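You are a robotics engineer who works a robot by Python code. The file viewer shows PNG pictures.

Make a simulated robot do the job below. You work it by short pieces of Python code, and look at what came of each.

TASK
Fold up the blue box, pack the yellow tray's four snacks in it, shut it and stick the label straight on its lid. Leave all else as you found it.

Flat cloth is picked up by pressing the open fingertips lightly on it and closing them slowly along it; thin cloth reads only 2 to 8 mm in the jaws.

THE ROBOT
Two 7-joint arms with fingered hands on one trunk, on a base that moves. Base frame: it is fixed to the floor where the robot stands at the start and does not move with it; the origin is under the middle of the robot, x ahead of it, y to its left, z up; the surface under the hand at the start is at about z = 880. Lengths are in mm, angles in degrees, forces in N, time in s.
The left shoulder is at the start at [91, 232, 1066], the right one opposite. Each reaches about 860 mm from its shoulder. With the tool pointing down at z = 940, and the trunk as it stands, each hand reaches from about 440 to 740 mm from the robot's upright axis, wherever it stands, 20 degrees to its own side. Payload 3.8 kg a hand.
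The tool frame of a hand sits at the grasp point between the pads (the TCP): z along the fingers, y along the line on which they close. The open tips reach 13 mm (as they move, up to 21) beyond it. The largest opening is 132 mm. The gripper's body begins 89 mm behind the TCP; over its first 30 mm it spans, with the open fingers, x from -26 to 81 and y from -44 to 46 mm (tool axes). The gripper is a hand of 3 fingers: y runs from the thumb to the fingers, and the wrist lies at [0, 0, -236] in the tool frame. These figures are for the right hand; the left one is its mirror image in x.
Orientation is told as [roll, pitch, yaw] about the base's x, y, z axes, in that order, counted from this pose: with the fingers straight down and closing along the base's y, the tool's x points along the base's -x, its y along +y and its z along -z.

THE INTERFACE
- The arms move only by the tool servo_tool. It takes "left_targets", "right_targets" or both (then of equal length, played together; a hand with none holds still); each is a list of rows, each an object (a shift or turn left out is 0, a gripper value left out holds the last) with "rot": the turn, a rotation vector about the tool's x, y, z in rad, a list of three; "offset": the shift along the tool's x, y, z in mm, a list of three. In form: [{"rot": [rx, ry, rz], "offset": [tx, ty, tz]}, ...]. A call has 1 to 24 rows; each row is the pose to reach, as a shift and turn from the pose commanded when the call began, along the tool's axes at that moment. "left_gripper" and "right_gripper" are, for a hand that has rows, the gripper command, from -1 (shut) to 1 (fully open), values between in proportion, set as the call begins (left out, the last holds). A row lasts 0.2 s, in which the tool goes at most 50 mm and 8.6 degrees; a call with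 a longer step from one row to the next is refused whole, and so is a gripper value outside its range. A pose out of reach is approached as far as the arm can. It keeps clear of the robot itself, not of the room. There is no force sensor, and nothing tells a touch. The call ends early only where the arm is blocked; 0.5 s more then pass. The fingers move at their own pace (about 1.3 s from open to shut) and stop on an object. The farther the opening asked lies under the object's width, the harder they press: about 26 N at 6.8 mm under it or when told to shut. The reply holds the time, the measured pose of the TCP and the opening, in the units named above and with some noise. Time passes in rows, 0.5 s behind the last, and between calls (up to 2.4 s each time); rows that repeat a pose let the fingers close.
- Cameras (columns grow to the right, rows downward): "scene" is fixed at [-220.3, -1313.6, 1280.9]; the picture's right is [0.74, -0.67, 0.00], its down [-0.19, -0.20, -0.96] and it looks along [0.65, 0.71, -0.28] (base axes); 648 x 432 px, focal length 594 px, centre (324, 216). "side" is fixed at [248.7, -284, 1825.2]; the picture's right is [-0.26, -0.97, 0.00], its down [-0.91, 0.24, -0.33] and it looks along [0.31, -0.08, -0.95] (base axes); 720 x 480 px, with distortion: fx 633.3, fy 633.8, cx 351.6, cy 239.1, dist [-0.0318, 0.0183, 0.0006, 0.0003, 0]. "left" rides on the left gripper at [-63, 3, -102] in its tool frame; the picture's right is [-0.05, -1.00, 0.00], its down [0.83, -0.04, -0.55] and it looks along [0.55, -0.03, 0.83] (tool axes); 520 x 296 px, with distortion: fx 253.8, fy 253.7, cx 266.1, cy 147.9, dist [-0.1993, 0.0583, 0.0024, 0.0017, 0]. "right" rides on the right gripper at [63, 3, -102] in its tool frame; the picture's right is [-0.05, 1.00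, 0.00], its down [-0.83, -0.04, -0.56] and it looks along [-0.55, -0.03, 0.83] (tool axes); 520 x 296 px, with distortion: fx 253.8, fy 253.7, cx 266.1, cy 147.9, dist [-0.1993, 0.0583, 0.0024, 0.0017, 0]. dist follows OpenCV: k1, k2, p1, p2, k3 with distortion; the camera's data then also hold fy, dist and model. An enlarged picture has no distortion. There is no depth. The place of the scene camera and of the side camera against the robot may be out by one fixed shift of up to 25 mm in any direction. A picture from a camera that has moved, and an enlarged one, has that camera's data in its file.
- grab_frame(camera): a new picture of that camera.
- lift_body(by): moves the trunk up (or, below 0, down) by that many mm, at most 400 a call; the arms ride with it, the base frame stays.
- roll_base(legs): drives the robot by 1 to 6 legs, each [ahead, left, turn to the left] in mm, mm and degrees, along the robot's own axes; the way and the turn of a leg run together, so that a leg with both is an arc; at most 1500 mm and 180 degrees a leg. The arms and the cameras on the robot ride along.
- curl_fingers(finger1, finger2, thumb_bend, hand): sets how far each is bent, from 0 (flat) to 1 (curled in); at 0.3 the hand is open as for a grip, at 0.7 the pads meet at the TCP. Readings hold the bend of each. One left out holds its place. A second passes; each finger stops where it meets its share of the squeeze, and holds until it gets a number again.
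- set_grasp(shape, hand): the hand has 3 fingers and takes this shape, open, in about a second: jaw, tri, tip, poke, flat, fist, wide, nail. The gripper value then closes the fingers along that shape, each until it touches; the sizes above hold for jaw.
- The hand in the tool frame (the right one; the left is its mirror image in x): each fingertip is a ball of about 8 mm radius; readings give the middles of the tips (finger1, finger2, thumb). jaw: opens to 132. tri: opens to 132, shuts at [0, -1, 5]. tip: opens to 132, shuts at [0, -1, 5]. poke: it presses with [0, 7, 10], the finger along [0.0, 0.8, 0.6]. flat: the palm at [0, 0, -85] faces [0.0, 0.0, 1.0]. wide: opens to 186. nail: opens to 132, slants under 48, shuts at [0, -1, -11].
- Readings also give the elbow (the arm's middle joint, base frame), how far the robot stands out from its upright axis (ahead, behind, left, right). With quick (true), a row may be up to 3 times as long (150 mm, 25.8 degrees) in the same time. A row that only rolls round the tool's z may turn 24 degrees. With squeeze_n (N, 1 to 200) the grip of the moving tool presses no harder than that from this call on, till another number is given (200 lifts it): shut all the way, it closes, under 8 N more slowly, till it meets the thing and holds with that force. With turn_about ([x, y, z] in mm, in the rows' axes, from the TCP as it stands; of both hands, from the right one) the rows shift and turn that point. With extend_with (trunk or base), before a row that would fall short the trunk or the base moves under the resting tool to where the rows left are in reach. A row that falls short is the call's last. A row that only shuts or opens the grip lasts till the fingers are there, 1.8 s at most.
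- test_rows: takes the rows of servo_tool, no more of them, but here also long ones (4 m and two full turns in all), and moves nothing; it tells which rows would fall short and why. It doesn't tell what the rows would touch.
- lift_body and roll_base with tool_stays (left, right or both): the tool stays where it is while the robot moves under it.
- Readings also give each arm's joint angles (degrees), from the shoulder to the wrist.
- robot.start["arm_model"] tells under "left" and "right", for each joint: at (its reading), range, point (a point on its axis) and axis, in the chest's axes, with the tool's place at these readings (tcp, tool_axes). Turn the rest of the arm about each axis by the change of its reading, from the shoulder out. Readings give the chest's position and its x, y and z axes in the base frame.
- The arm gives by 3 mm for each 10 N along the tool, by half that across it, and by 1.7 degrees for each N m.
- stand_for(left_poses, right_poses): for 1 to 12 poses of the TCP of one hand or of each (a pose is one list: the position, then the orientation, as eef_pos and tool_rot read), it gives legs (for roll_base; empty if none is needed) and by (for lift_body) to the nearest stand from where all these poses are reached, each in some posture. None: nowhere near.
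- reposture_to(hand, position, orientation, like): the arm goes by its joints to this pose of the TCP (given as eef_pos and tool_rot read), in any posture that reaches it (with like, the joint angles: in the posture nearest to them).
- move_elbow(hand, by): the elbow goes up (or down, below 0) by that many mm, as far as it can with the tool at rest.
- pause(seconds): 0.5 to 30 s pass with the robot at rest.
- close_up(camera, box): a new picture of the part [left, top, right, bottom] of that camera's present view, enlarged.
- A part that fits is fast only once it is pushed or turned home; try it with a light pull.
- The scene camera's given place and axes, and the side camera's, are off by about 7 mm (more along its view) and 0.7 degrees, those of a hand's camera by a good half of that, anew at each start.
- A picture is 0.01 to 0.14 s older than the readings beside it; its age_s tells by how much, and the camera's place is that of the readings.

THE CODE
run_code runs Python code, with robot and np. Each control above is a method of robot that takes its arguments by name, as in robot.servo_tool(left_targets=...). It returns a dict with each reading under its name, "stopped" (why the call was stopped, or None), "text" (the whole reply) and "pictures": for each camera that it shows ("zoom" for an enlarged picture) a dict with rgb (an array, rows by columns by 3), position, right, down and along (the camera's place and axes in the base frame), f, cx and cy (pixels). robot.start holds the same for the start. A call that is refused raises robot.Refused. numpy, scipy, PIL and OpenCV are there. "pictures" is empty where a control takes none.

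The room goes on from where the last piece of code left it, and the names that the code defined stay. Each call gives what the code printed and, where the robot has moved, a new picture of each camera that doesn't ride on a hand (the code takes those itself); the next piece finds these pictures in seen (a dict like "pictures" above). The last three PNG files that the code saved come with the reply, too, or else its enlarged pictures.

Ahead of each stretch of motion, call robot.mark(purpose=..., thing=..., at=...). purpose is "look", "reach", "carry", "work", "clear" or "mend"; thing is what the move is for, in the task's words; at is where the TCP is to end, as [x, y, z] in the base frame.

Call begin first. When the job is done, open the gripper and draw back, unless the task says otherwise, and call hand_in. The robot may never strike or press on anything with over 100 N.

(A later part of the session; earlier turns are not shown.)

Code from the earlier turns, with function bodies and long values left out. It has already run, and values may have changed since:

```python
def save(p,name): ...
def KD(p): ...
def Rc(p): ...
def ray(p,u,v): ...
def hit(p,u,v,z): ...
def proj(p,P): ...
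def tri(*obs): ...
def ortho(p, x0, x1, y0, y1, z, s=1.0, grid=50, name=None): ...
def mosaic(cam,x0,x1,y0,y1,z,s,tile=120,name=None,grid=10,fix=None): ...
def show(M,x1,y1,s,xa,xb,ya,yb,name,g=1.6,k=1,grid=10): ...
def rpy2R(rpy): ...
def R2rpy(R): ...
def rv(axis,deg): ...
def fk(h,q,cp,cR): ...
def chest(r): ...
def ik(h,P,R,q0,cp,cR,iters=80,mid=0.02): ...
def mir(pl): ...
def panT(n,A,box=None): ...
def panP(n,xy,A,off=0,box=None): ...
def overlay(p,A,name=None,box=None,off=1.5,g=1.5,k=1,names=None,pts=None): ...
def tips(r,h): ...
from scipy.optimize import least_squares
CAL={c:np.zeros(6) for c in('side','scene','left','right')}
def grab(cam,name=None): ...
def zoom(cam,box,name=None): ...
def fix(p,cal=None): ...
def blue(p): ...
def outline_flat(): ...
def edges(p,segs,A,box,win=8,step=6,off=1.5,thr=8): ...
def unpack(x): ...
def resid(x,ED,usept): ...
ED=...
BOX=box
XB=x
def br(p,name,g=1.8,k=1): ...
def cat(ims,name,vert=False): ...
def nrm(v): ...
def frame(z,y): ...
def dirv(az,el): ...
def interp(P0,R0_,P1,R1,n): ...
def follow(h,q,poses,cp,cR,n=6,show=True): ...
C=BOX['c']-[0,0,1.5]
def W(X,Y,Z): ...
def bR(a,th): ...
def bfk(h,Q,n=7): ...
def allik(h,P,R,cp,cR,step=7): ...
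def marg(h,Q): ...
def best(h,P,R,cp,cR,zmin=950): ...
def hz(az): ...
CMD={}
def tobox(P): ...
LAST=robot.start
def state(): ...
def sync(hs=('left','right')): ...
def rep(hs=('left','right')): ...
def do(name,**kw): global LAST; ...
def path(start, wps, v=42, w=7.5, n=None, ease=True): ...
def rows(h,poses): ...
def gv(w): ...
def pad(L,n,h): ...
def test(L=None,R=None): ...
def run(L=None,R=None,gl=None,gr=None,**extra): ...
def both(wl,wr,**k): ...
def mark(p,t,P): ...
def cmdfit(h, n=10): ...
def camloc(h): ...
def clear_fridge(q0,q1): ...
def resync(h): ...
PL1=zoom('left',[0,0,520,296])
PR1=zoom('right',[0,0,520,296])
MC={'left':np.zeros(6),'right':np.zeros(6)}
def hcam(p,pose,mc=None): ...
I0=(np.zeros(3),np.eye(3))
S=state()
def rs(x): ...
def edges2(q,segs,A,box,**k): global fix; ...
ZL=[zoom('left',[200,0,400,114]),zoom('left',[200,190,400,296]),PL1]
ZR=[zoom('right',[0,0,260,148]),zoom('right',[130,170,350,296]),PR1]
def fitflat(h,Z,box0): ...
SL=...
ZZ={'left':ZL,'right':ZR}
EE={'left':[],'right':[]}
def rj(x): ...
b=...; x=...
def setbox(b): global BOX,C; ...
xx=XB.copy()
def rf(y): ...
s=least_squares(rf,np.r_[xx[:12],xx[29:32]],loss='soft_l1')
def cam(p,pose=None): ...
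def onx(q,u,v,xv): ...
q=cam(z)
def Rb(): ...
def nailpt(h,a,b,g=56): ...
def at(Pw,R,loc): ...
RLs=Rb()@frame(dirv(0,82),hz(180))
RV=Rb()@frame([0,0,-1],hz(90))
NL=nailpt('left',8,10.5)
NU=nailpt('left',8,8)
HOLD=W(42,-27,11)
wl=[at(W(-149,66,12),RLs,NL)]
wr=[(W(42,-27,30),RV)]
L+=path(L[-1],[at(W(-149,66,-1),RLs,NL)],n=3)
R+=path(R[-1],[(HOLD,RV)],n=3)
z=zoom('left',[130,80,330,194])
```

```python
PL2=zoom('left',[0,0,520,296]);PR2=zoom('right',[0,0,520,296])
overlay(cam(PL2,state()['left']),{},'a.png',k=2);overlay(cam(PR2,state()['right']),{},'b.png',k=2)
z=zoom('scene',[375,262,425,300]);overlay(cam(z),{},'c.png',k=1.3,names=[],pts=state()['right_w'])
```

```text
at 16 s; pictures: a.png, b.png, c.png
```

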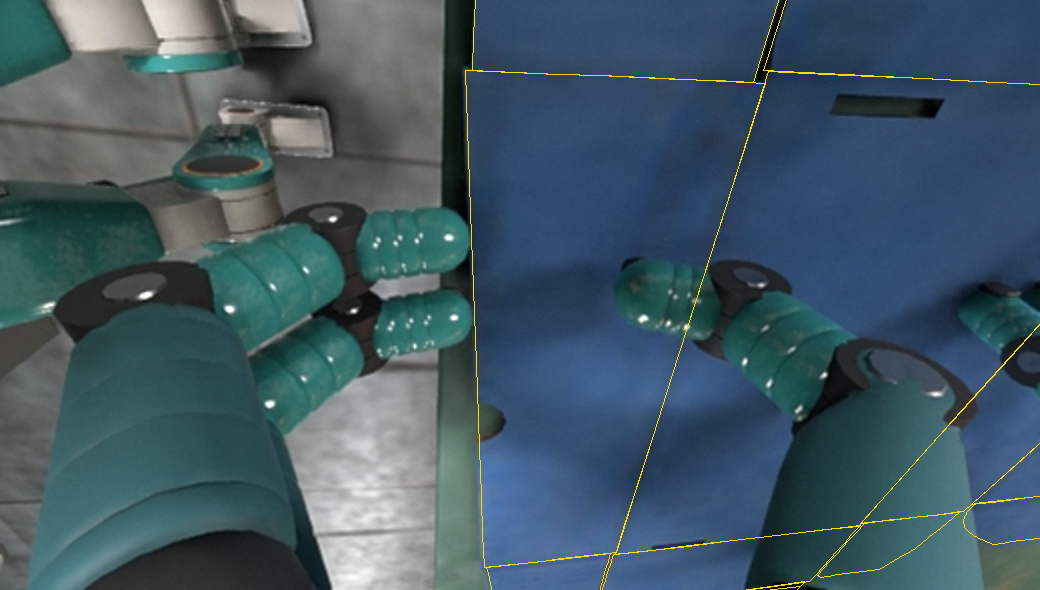

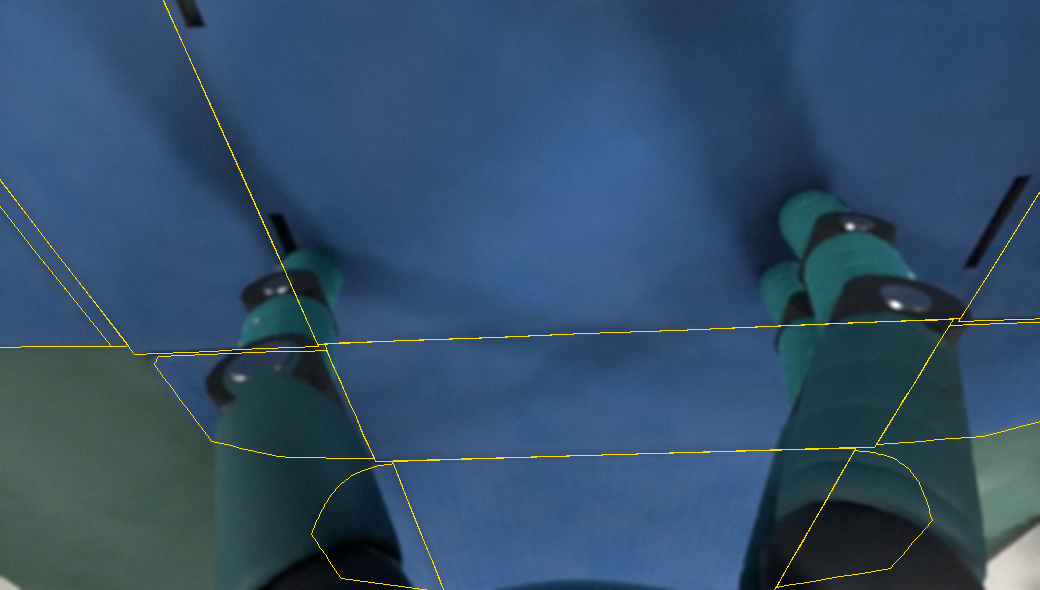

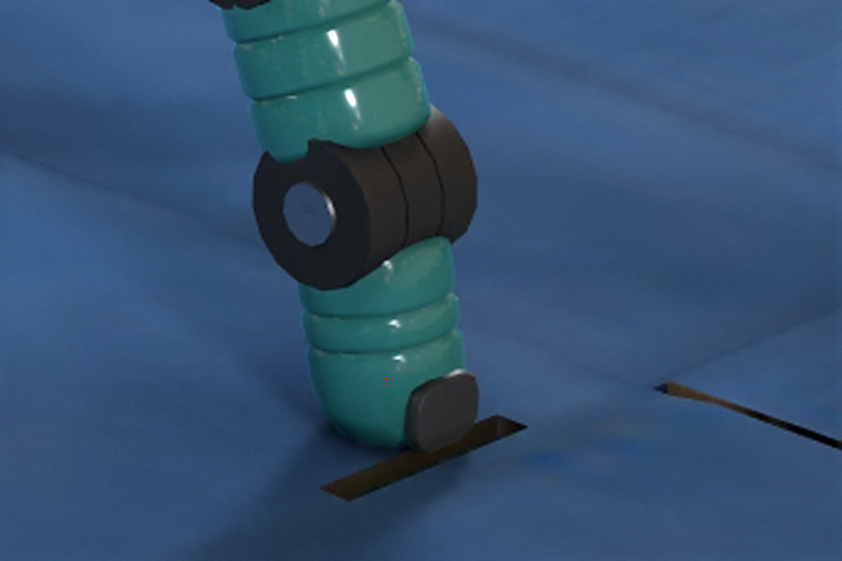

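```python
HOLD=W(42,-27,9)
L=path(CMD['left'],[at(W(-148,66,-2.5),RLs,NL)],n=1);L+=path(L[-1],[at(W(-141,66,-2.5),RLs,NL)],n=3)
R=path(CMD['right'],[(HOLD,RV)],n=1)
mark('work','blue box front wall',L[-1][0])
run(L,R);rep()
z=zoom('left',[130,80,330,194]);overlay(cam(z,state()['left']),{},'a.png',k=2,names=['F'])
PL3=zoom('left',[0,0,520,296]);overlay(cam(PL3,state()['left']),{},'b.png',k=2)
```

```text
NOTE ["left joints allow a turn about the tool's z of: [260.0, -80.0]", "right joints allow a turn about the tool's z of: [30.0, -320.0]"]
t 17.0 stopped None base [-92.0, -613.5, -0.3] chest [-46.2, -612.0, 1047.8]
left tcp [ 335.3 -551.9  884.7] rpy [-7.9 -0.2 89.4] lag [-0.3  0.8  0.3] rotlag [ 0.2  0.1 -0.1] w 36.4 nail [0.64, 0.64, 0.47]
   q [141.  57. -96. 122. -79.  73.  91.] elbow [273.0, -265.3, 1192.9] tips [[-12.1, 26.2, -11.3], [12.0, 26.1, -11.2], [-0.5, -27.3, -12.0]] 
   tips in box [[-143.9, 78.9, 10.8], [-143.9, 54.8, 10.7], [-91.1, 67.1, 18.8]]
right tcp [ 493.4 -646.8  894.9] rpy [ 0.1 -0.3 -0.6] lag [0.4 0.2 4.4] rotlag [ 0.1 -0.3 -0.1] w 131.8 jaw [0.3, 0.3, 0.27]
   q [ 139.   40. -103.   72.  -62.   79.  145.] elbow [303.7, -874.1, 1172.7] tips [[12.2, 74.0, 4.8], [-12.2, 74.7, 5.1], [0.8, -75.1, 4.2]] 
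   tips in box [[30.4, 47.2, 8.7], [54.8, 47.8, 8.5], [41.5, -101.9, 9.1]]
at 17 s; pictures: scene, side, a.png, b.png
```

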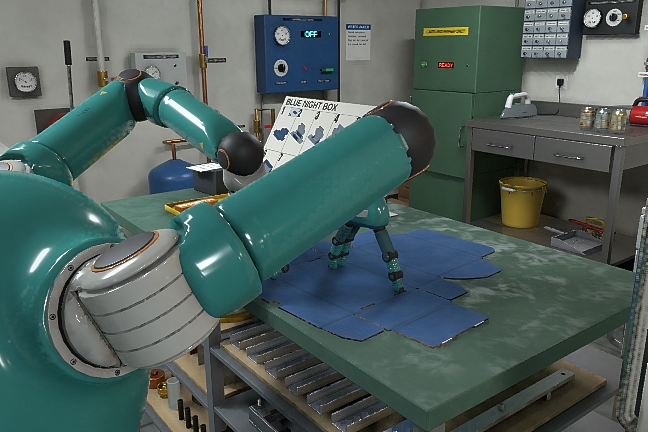

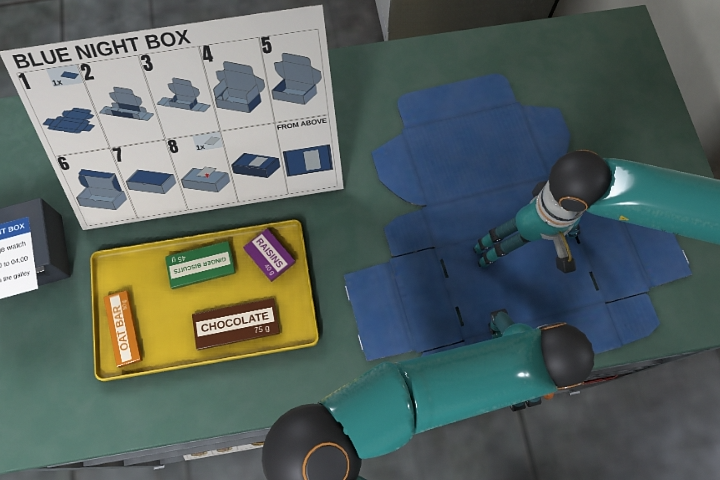

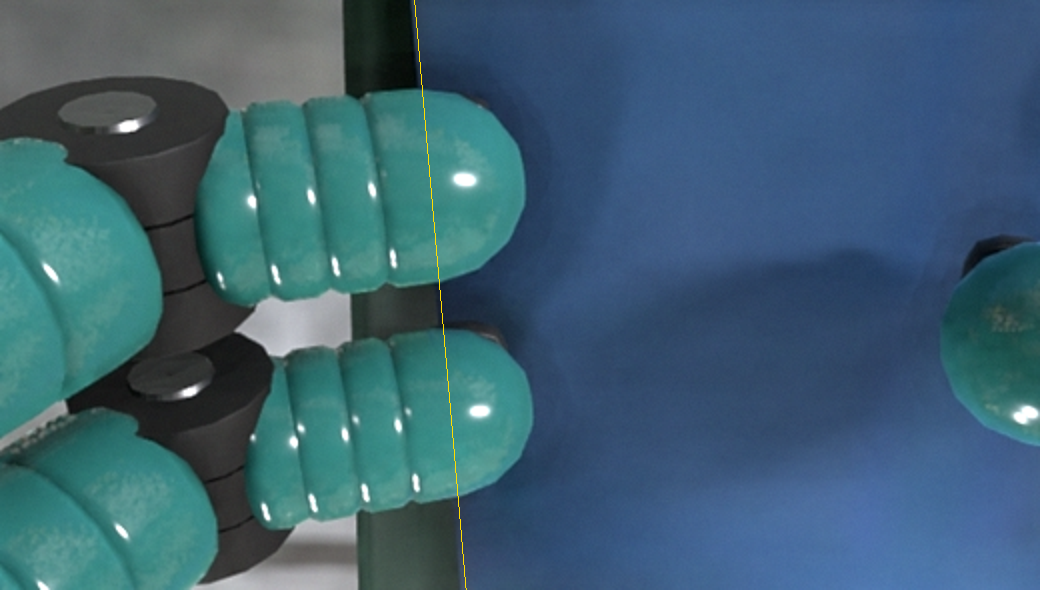

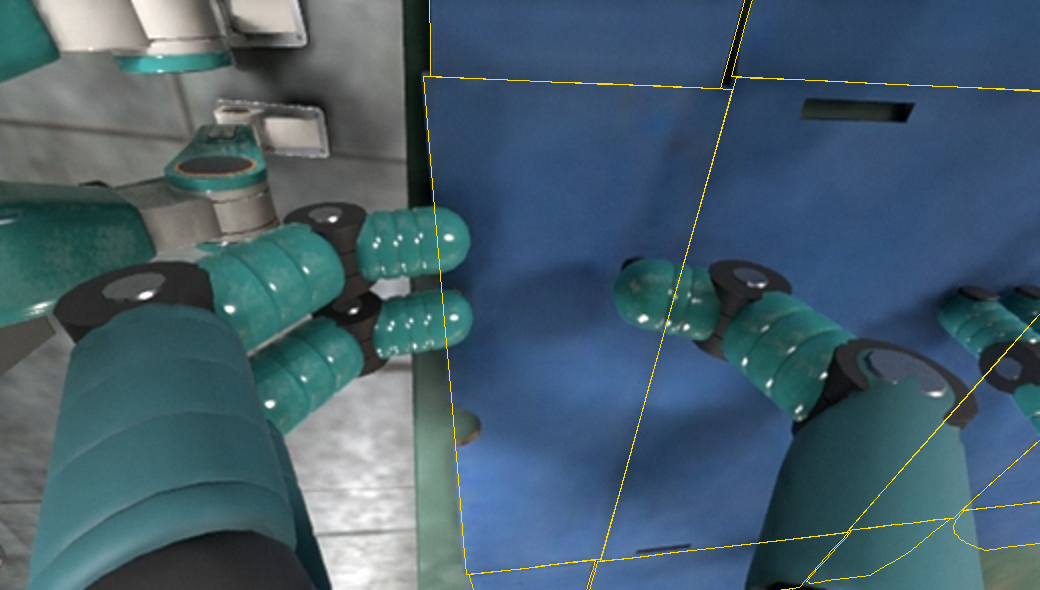

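```python
L=path(CMD['left'],[at(W(-149,66,-2.5),RLs,NL)],n=2);L+=path(L[-1],[at(W(-149,66,-8),RLs,NL)],n=2)
mark('mend','blue box front wall',L[-1][0])
run(L);rep(['left'])
z=zoom('left',[130,80,330,194]);overlay(cam(z,state()['left']),{},'a.png',k=2,names=['F'])
PL4=zoom('left',[0,0,520,296]);overlay(cam(PL4,state()['left']),{},'b.png',k=2)
```

```text
NOTE ["left joints allow a turn about the tool's z of: [260.0, -80.0]"]
t 18.0 stopped None base [-92.0, -613.5, -0.3] chest [-46.1, -612.3, 1047.8]
left tcp [ 325.8 -552.5  880.7] rpy [-7.9 -0.2 89.4] lag [-1.8  0.1  1.8] rotlag [ 0.2  0.1 -0.1] w 36.4 nail [0.64, 0.64, 0.47]
   q [140.  57. -96. 124. -80.  73.  93.] elbow [271.0, -264.5, 1192.4] tips [[-12.1, 26.2, -11.3], [12.0, 26.1, -11.2], [-0.5, -27.3, -12.0]] 
   tips in box [[-153.4, 78.2, 6.8], [-153.4, 54.1, 6.7], [-100.6, 66.4, 14.8]]
at 18 s; pictures: scene, side, a.png, b.png
```

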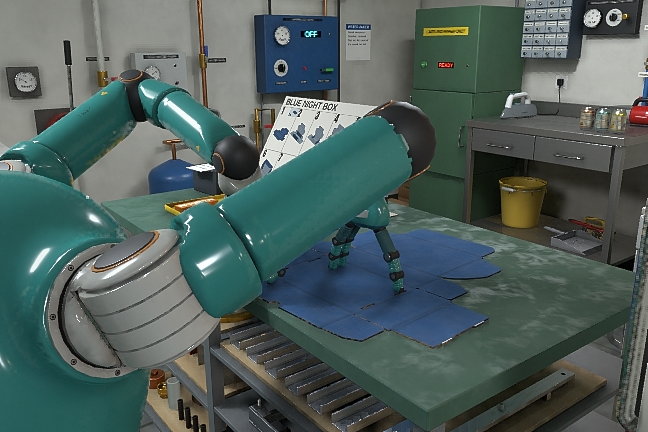

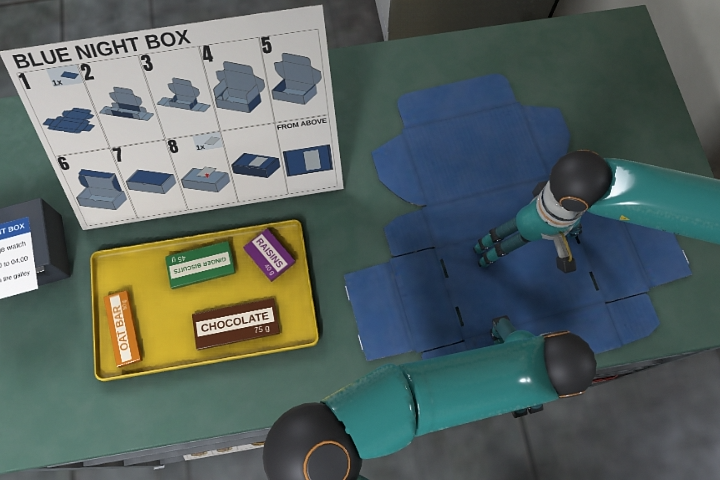

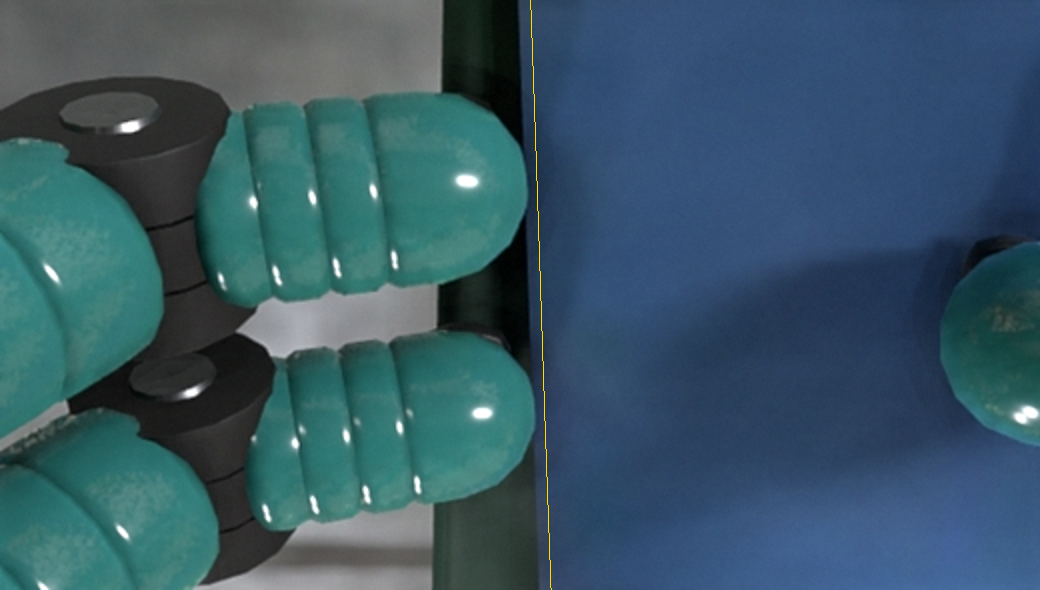

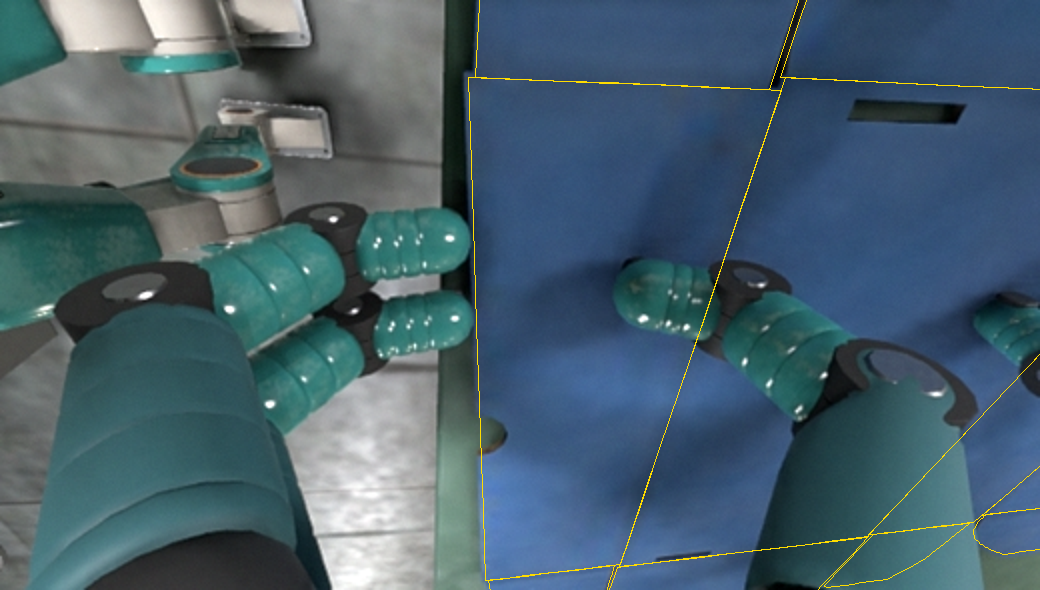

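```python
L=path(CMD['left'],[at(W(-141,66,-7.5),RLs,NL)],n=3)
mark('work','blue box front wall',L[-1][0])
run(L);rep()
z=zoom('left',[130,80,330,194]);overlay(cam(z,state()['left']),{},'a.png',k=2,names=['F'])
PL4=zoom('left',[0,0,520,296]);overlay(cam(PL4,state()['left']),{},'b.png',k=2)
br(zoom('scene',[255,270,375,350]),'c.png',1.6,1.5)
```

```text
NOTE ["left joints allow a turn about the tool's z of: [260.0, -80.0]"]
t 19.2 stopped None base [-92.0, -613.5, -0.3] chest [-46.7, -612.0, 1047.8]
left tcp [ 332.9 -552.6  881.6] rpy [-7.8  0.1 89.4] lag [-2.7  0.1  2.2] rotlag [-0.1  0.2 -0.1] w 38.6 nail [0.62, 0.62, 0.48]
   q [140.  57. -96. 123. -79.  73.  92.] elbow [272.3, -264.4, 1195.8] tips [[-12.3, 28.2, -10.9], [12.3, 28.6, -10.6], [-0.5, -27.3, -12.0]] 
   tips in box [[-148.2, 78.4, 7.1], [-148.7, 53.8, 6.7], [-93.4, 66.5, 15.7]]
right tcp [ 493.5 -646.8  895.1] rpy [ 0.2 -0.4 -0.8] lag [0.5 0.2 4.6] rotlag [ 0.2 -0.4 -0.3] w 132.0 jaw [0.3, 0.3, 0.26]
   q [ 139.   40. -103.   72.  -62.   78.  145.] elbow [301.3, -874.3, 1175.5] tips [[12.1, 74.2, 6.1], [-12.2, 74.7, 5.1], [0.2, -75.3, 5.3]] 
   tips in box [[30.9, 47.4, 7.7], [55.2, 47.8, 8.8], [41.9, -102.1, 8.0]]
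at 19 s; pictures: scene, side, a.png, b.png, c.png
```

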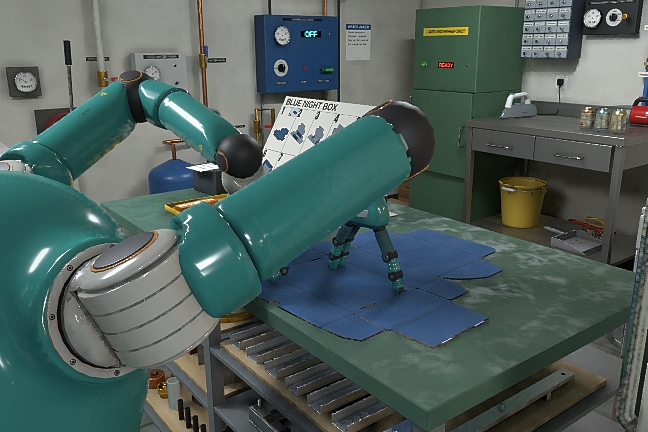

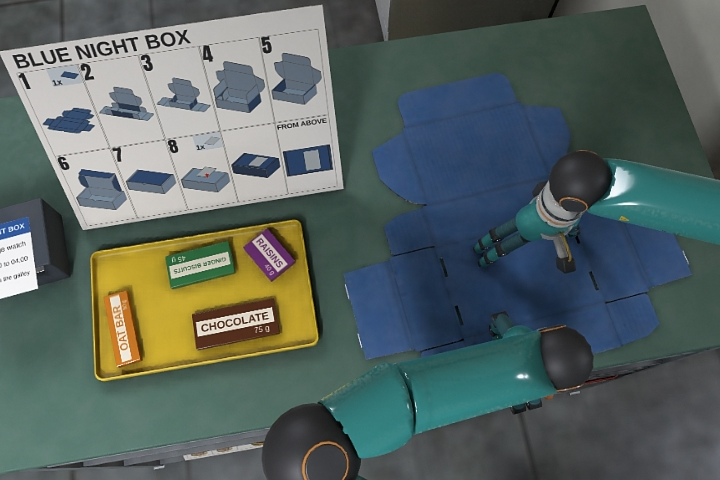

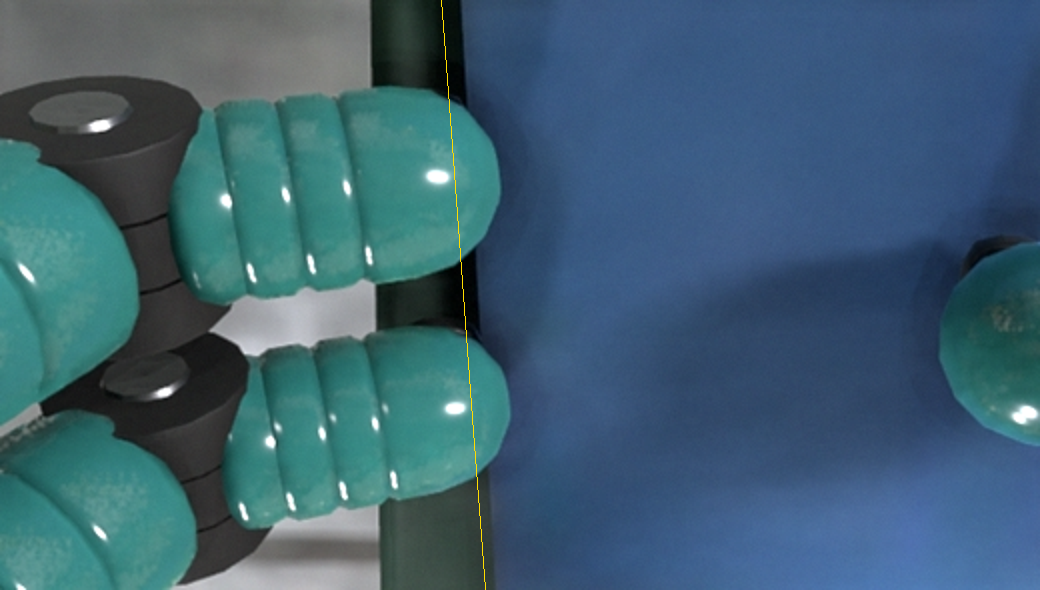

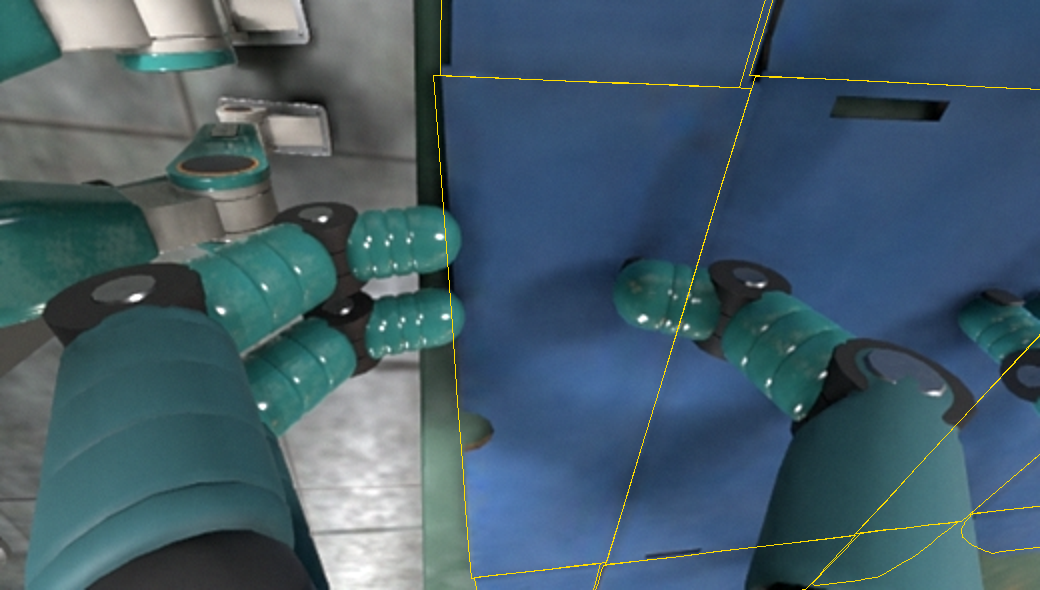

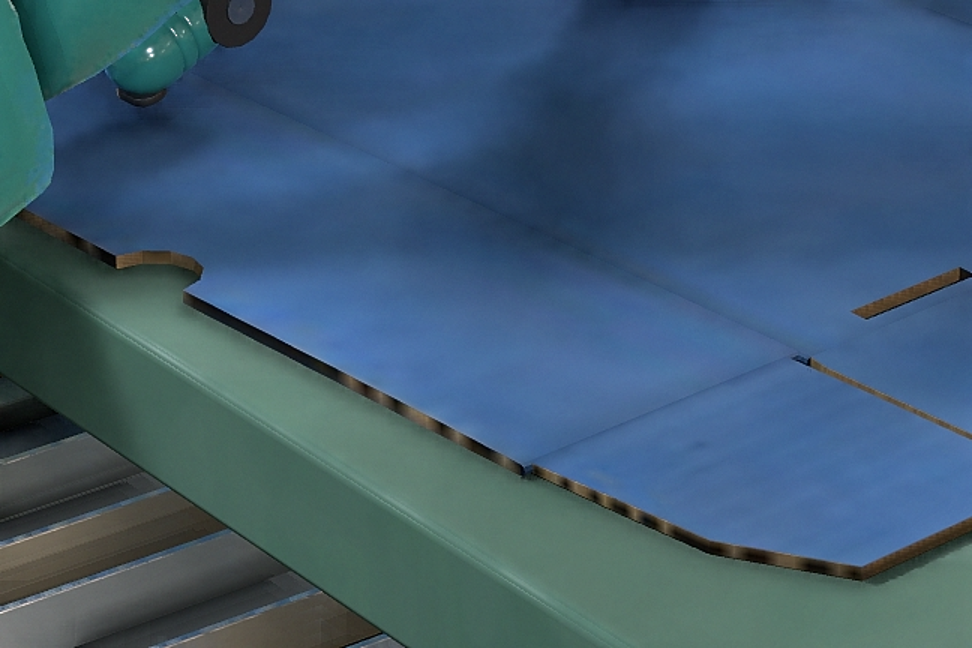

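```python
P00=CMD['left'][0].copy()+[0,0,1.5]
def arcF(th,r=65.5):
    t=np.radians(th);return (P00+Rb()@np.array([65.5-r*np.cos(t),0,r*np.sin(t)]),RLs)
L=[arcF(t) for t in(2,6,12,19,26,33,40)]
mark('work','blue box front wall',L[-1][0])
run(L);rep()
z=zoom('left',[130,80,330,194]);overlay(cam(z,state()['left']),{'F':40},'a.png',k=2,names=['F'])
PL4=zoom('left',[0,0,520,296]);overlay(cam(PL4,state()['left']),{'F':40},'b.png',k=2)
overlay(cam(zoom('scene',[240,240,400,350])),{'F':40},'c.png',k=1.5)
```

```text
NOTE ["left joints allow a turn about the tool's z of: [260.0, -100.0]"]
t 21.1 stopped None base [-92.0, -613.5, -0.3] chest [-46.1, -611.7, 1048.4]
left tcp [ 350.7 -553.1  922.9] rpy [-8.   0.2 89.5] lag [-0.3 -0.3 -0.1] rotlag [-0.2  0.  -0. ] w 35.2 nail [0.63, 0.64, 0.47]
   q [143.  58. -94. 117. -74.  77.  86.] elbow [264.1, -260.5, 1208.8] tips [[-12.1, 26.3, -10.3], [11.9, 26.1, -11.2], [-0.5, -27.3, -12.0]] 
   tips in box [[-128.5, 77.8, 47.9], [-128.5, 53.8, 48.9], [-75.7, 66.2, 57.1]]
right tcp [ 494.  -646.9  894.4] rpy [ 0.2 -0.4 -0.8] lag [1.  0.1 3.9] rotlag [ 0.2 -0.4 -0.3] w 132.0 jaw [0.3, 0.3, 0.29]
   q [ 138.   40. -103.   72.  -62.   78.  145.] elbow [302.2, -874.9, 1177.2] tips [[12.1, 74.2, 6.1], [-12.2, 74.7, 5.1], [-0.1, -75.6, 3.2]] 
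   tips in box [[31.4, 47.3, 7.0], [55.7, 47.7, 8.1], [42.7, -102.5, 9.4]]
at 21 s; pictures: scene, side, a.png, b.png, c.png
```

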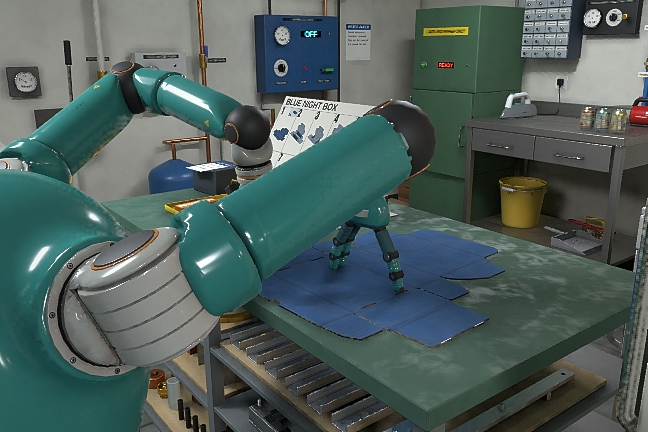

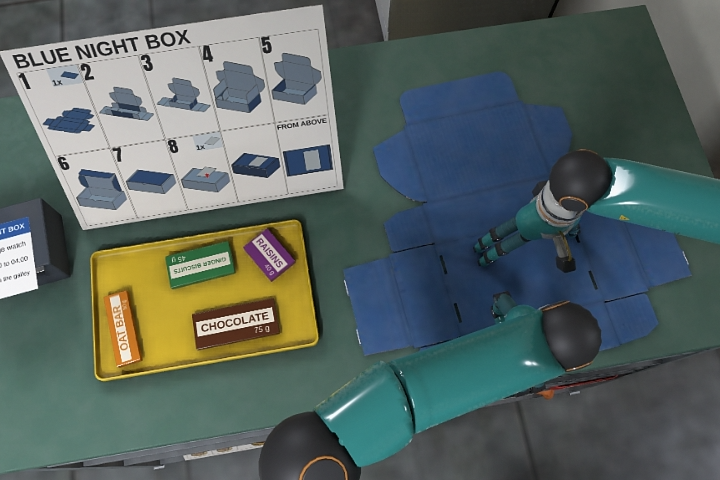

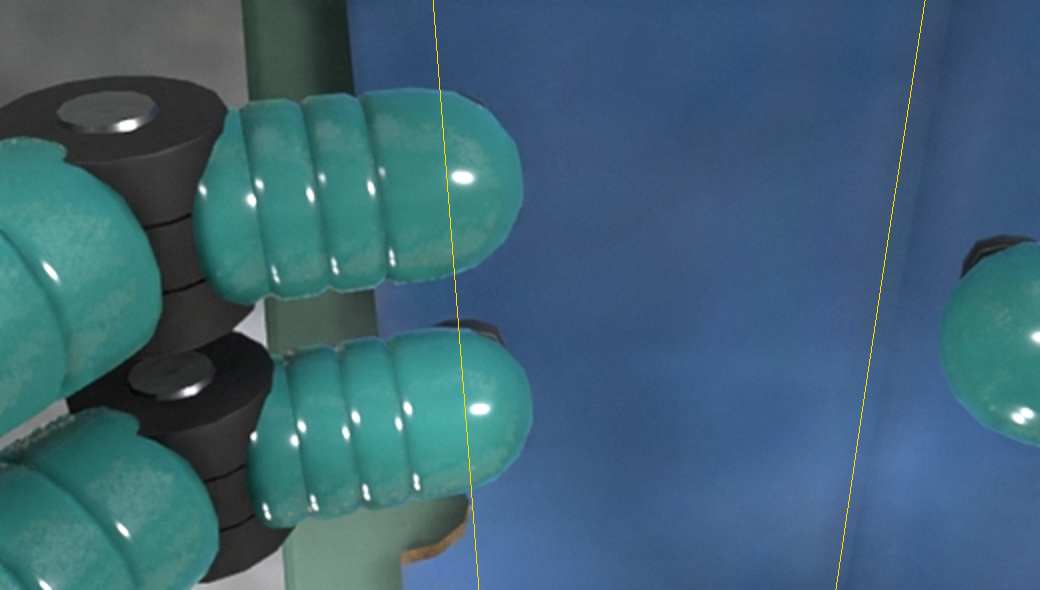

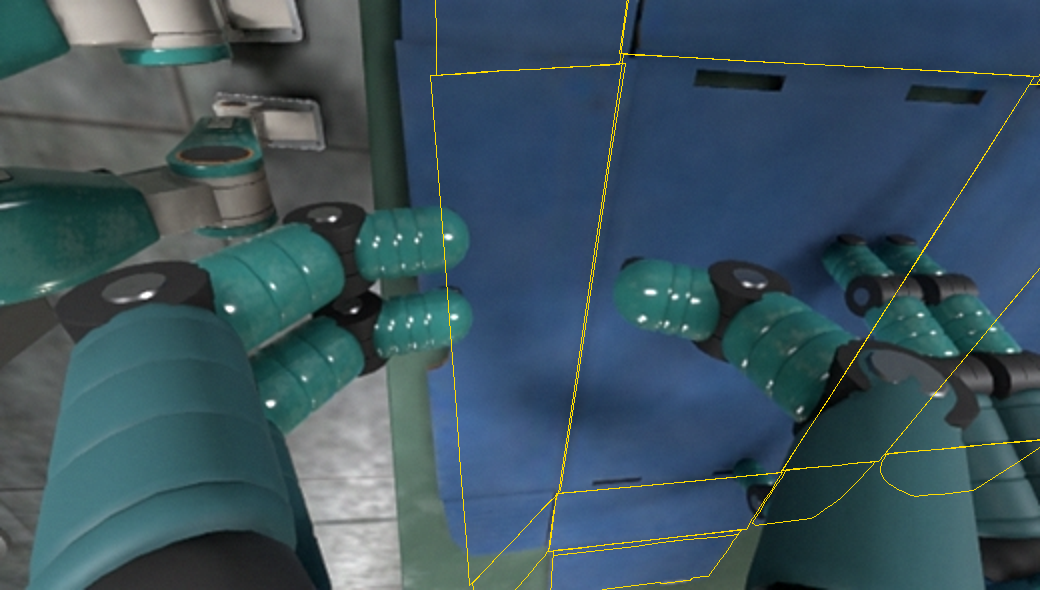

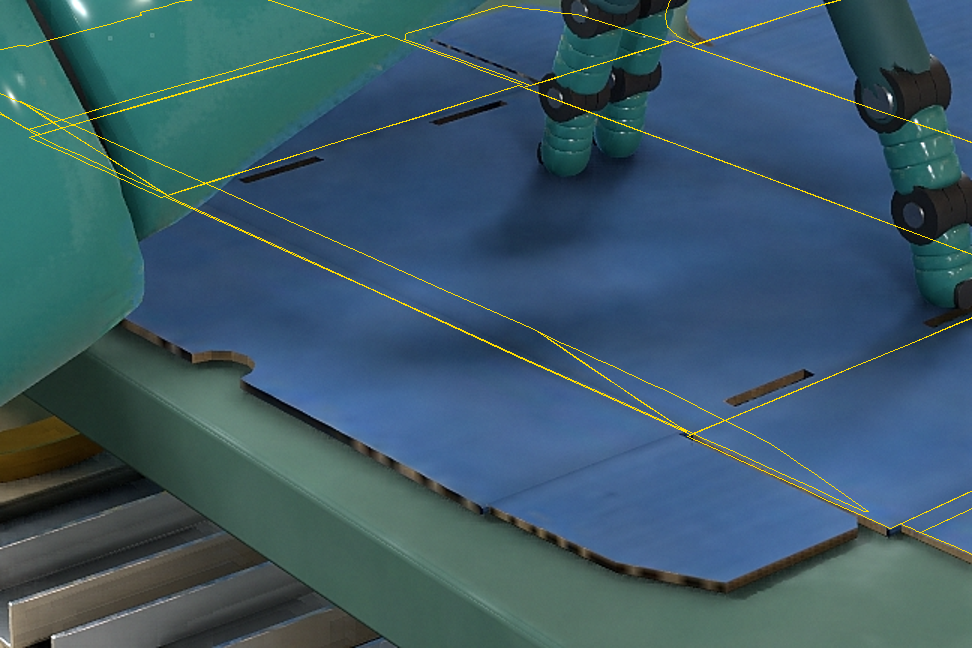

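```python
def fitbox(pics,A,free,segs,box0=None,wins=(10,6,4),fitz=False,step=4,verbose=True):
    box=dict(box0 or BOX);A=dict(A)
    for win in wins:
        E=[(q,edges2(q,segs,A,box,win=win,step=step)) for q in pics]
        def un(x): return {'c':np.array([x[0],x[1],x[3] if fitz else box['c'][2]]),'yaw':x[2]},{**A,**dict(zip(free,x[4:]))}
        def f(x):
            b,AA=un(x);r=[]
            for q,e in E:
                for nm in set(a[0] for a in e):
                    ee=[a for a in e if a[0]==nm]
                    r+=list(((proj(q,panP(nm,[a[1] for a in ee],AA,1.5,b))-np.array([a[2] for a in ee]))*np.array([a[3] for a in ee])).sum(1))
            return np.array(r+list((x-x0)*0.02))
        x0=np.r_[box['c'][:2],box['yaw'],box['c'][2],[A.get(k,0) for k in free]]
        s=least_squares(f,x0,loss='soft_l1');box,A=un(s.x)
    if verbose: print([len(e) for q,e in E],box['c'],'yaw %.2f'%box['yaw'],{k:round(float(A[k]),1) for k in free},'rms %.2f'%np.std(s.fun))
    return box,A
P1=[cam(zoom('side',[330,50,720,400])),cam(zoom('scene',[250,215,510,360]))]
b,A=fitbox(P1,{},['F','eFR','dR','dL'],outline_flat())
b,A=fitbox(P1,{},['F','eFR','dR','dL'],outline_flat(),fitz=True)
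overlay(P1[1],A,'a.png',box=b,k=1.6)
br(zoom('scene',[310,300,390,352]),'b.png',1.6,1.5)
```

```text
[259, 250] [ 455.1 -619.5  883. ] yaw -1.55 {'F': 0.8, 'eFR': 0.2, 'dR': -0.3, 'dL': -0.2} rms 0.28
[259, 250] [ 455.2 -619.5  883. ] yaw -1.55 {'F': 0.8, 'eFR': 0.2, 'dR': -0.2, 'dL': -0.1} rms 0.28
at 21 s; pictures: a.png, b.png
```

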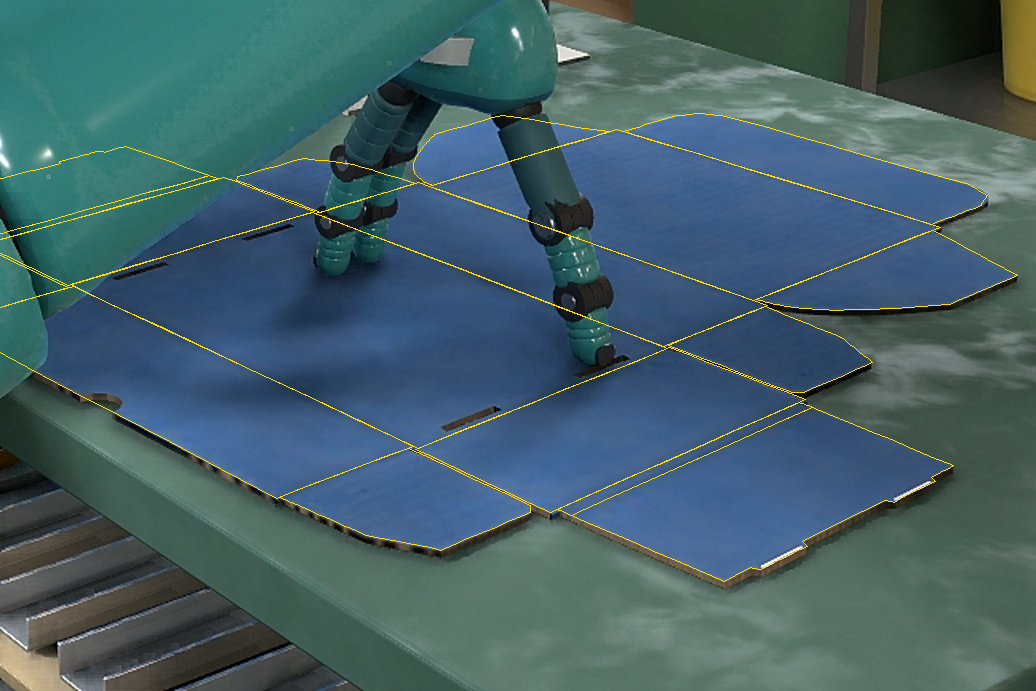

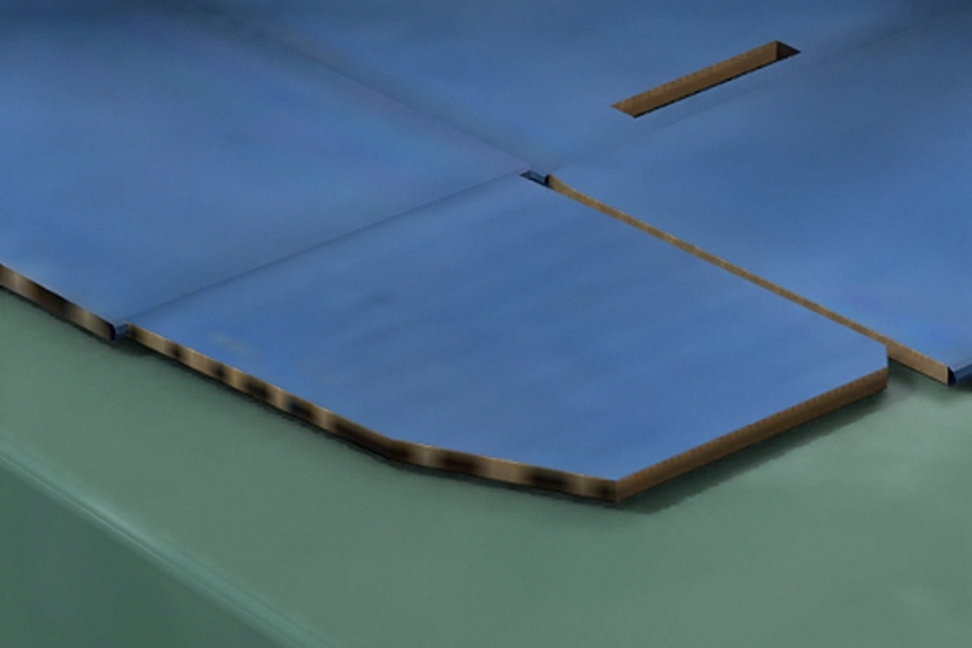

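```python
setbox({'c':[455.1,-619.5,883.0],'yaw':-1.55})
RLs=Rb()@frame(dirv(0,82),hz(180))
Ph,Rh=CMD['right'];HP=(Ph+[0,0,-5.0],rv([1,0,0],-1.2)@Rh)
print((HP[1]@np.array([0,74,5])-Rh@np.array([0,74,5])))
L=path(CMD['left'],[at(W(-152,56,8),RLs,NL)],n=3);L+=path(L[-1],[at(W(-152,56,-7.2),RLs,NL)],n=2);L+=path(L[-1],[at(W(-139.5,56,-7.0),RLs,NL)],n=3)
P00=L[-1][0]+[0,0,1.0]
def arcF(th,r=63.7):
    t=np.radians(th);return (P00+Rb()@np.array([63.7-r*np.cos(t),0,r*np.sin(t)]),RLs)
L+=[arcF(t) for t in(3,8,14,20,25)]
R=path(CMD['right'],[HP],n=2)
mark('mend','blue box front wall',L[-1][0])
run(L,R);rep()
z=zoom('left',[130,80,330,194]);overlay(cam(z,state()['left']),{'F':25},'a.png',k=2,names=['F'])
overlay(cam(zoom('scene',[240,240,400,350])),{'F':25},'c.png',k=1.5)
```

```text
[ 0.  -0.1 -1.5]
NOTE ["left joints allow a turn about the tool's z of: [260.0, -90.0]", "right joints allow a turn about the tool's z of: [30.0, -320.0]"]
t 24.8 stopped None base [-92.0, -613.5, -0.3] chest [-46.6, -612.0, 1048.7]
left tcp [ 346.7 -560.   908.5] rpy [-8.1 -0.1 88.5] lag [-1.3  0.6  0.6] rotlag [ 0.1 -0.1  0. ] w 34.2 nail [0.64, 0.64, 0.47]
   q [142.  56. -94. 118. -76.  75.  87.] elbow [270.6, -269.0, 1203.1] tips [[-12.1, 26.3, -10.3], [11.9, 26.1, -11.2], [-0.5, -27.3, -12.0]] 
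   tips in box [[-137.5, 68.6, 33.5], [-137.4, 44.6, 34.4], [-84.6, 57.0, 42.7]]
right tcp [ 494.3 -646.   893.5] rpy [ 0.1 -0.8 -1.1] lag [1.3 1.  8. ] rotlag [ 1.3 -0.8 -0.6] w 131.6 jaw [0.3, 0.3, 0.3]
   q [ 138.   40. -103.   72.  -62.   78.  146.] elbow [302.4, -873.3, 1176.2] tips [[12.1, 74.2, 6.1], [-12.2, 74.0, 5.9], [-0.1, -75.6, 3.2]] 
   tips in box [[27.3, 48.7, 5.9], [51.6, 48.7, 6.4], [40.6, -101.0, 8.7]]
at 25 s; pictures: scene, side, a.png, c.png
```

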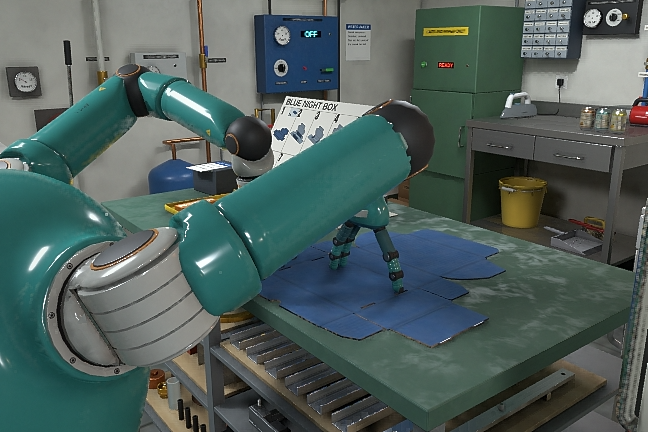

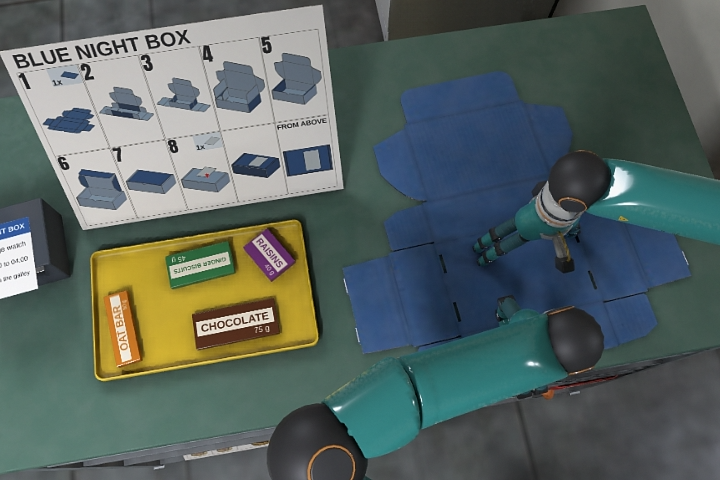

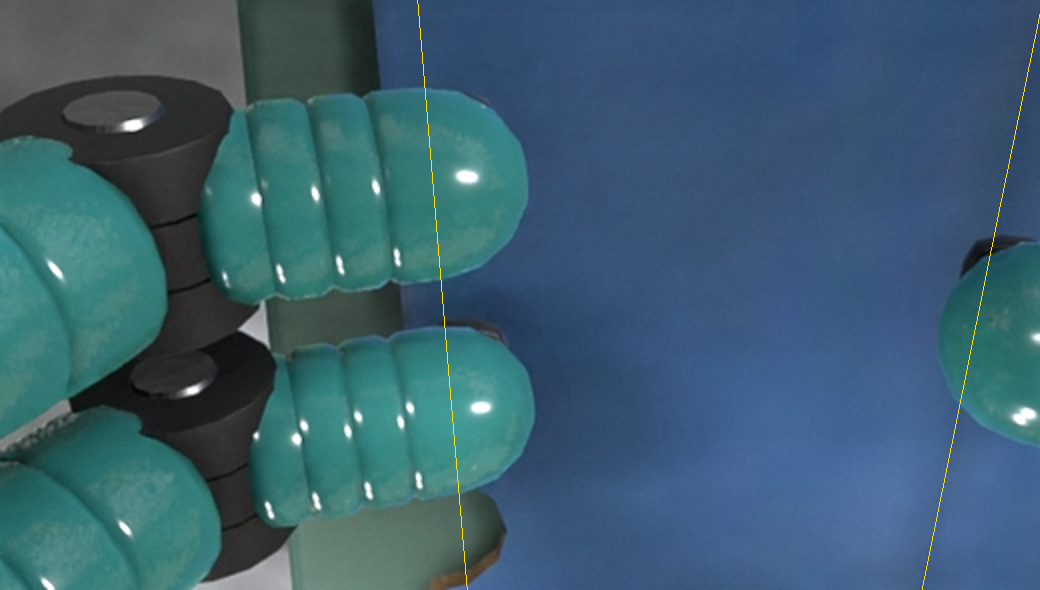

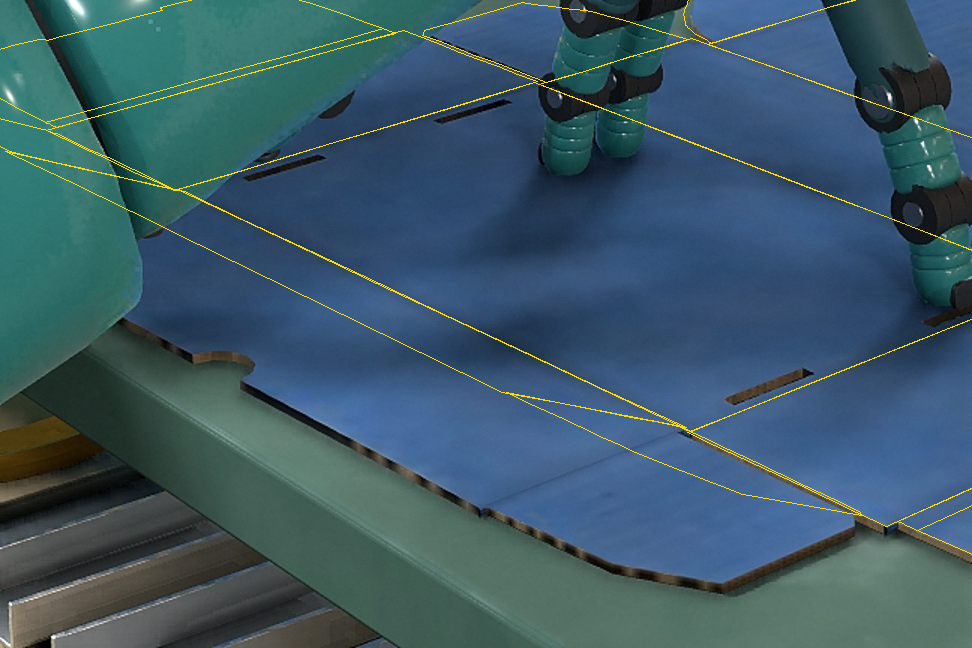

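```python
P1=[cam(zoom('side',[330,50,720,400])),cam(zoom('scene',[250,215,510,360]))]
b,A=fitbox(P1,{},['F'],outline_flat());setbox(b)
q=cam(zoom('scene',[230,270,450,420]));br(q,'a.png',1.6,1.5)
cp,cR=chest(LAST)
for bx in(0,-50):
  print('base',bx)
  print('R back wall',best('right',W(115,-20,10),RV,cp+[bx,0,0],cR))
  for Y in(35,-35):
    for el in(50,60):
      Rl=frame(dirv(0,el),hz(180));print(Y,el,best('left',W(-55-150,Y,10),Rl,cp+[bx,0,0],cR)); print('    up',best('left',W(-55-10,Y,195),Rl,cp+[bx,0,0],cR))
qs=cam(zoom('side',[330,50,720,400]))
```

```text
[258, 250] [ 456.3 -618.9  883. ] yaw -1.89 {'F': -0.0} rms 0.41
base 0
R back wall  | [ 137   23 -117   34  -46   84  123] m30 el[ 307 -784 1139] | [ 137   23 -117   34  134  -84  -57] m30 el[ 307 -784 1139]
35 50  | none | none
    up  | [147  55 -75 118 -94  95  95] m20 el[ 255 -284 1237] | [147  55 -75 118  86 -95 -85] m20 el[ 255 -284 1237]
35 60  | none | none
    up  | [147  54 -75 110 -85  95  88] m20 el[ 256 -286 1238] | [147  54 -75 110  95 -95 -92] m20 el[ 256 -286 1238]
-35 50  | [ 136   23  -82  137 -107  106  141] m7 el[ 305 -445 1150] | [ 136   23  -82  137   73 -106  -39] m7 el[ 305 -445 1150]
    up  | [149  42 -75 109 -96  97  98] m18 el[ 270 -355 1240] | [149  42 -75 109  84 -97 -82] m18 el[ 270 -355 1240]
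-35 60  | [ 130   28  -75  133 -102  104  132] m11 el[ 316 -413 1126] | [ 130   28  -75  133   78 -104  -48] m11 el[ 316 -413 1126]
    up  | [149  42 -75 101 -86  96  91] m19 el[ 269 -355 1241] | [149  42 -75 101  94 -96 -89] m19 el[ 269 -355 1241]
base -50
R back wall  | none | none
35 50  | [ 167   35 -117  144 -110   65  145] m0 el[ 168 -400 1304] | [ 167   35 -117  144   70  -65  -35] m0 el[ 168 -400 1304]
    up  | [143  54 -75 110 -99  93  87] m22 el[ 217 -286 1220] | [143  54 -75 110  81 -93 -93] m22 el[ 217 -286 1220]
35 60  | [ 117   44  -68  139 -108  107  117] m5 el[ 266 -309 1083] | [ 117   44  -68  139   72 -107  -63] m5 el[ 266 -309 1083]
    up  | [149  53 -82 101 -86  89  80] m21 el[ 206 -293 1242] | [ 149   53  -82  101   94  -89 -100] m21 el[ 206 -293 1242]
-35 50  | [ 157   28 -103  132 -105   77  139] m12 el[ 203 -437 1257] | [ 157   28 -103  132   75  -77  -41] m12 el[ 203 -437 1257]
    up  | [ 145   41  -75  101 -100   95   90] m20 el[ 230 -355 1222] | [145  41 -75 101  80 -95 -90] m20 el[ 230 -355 1222]
-35 60  | [ 134   34  -82  128 -103   94  124] m16 el[ 260 -383 1156] | [134  34 -82 128  77 -94 -56] m16 el[ 260 -383 1156]
    up  | [146  40 -75  92 -91  95  83] m20 el[ 229 -361 1225] | [146  40 -75  92  89 -95 -97] m20 el[ 229 -361 1225]
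at 25 s; pictures: a.png
```

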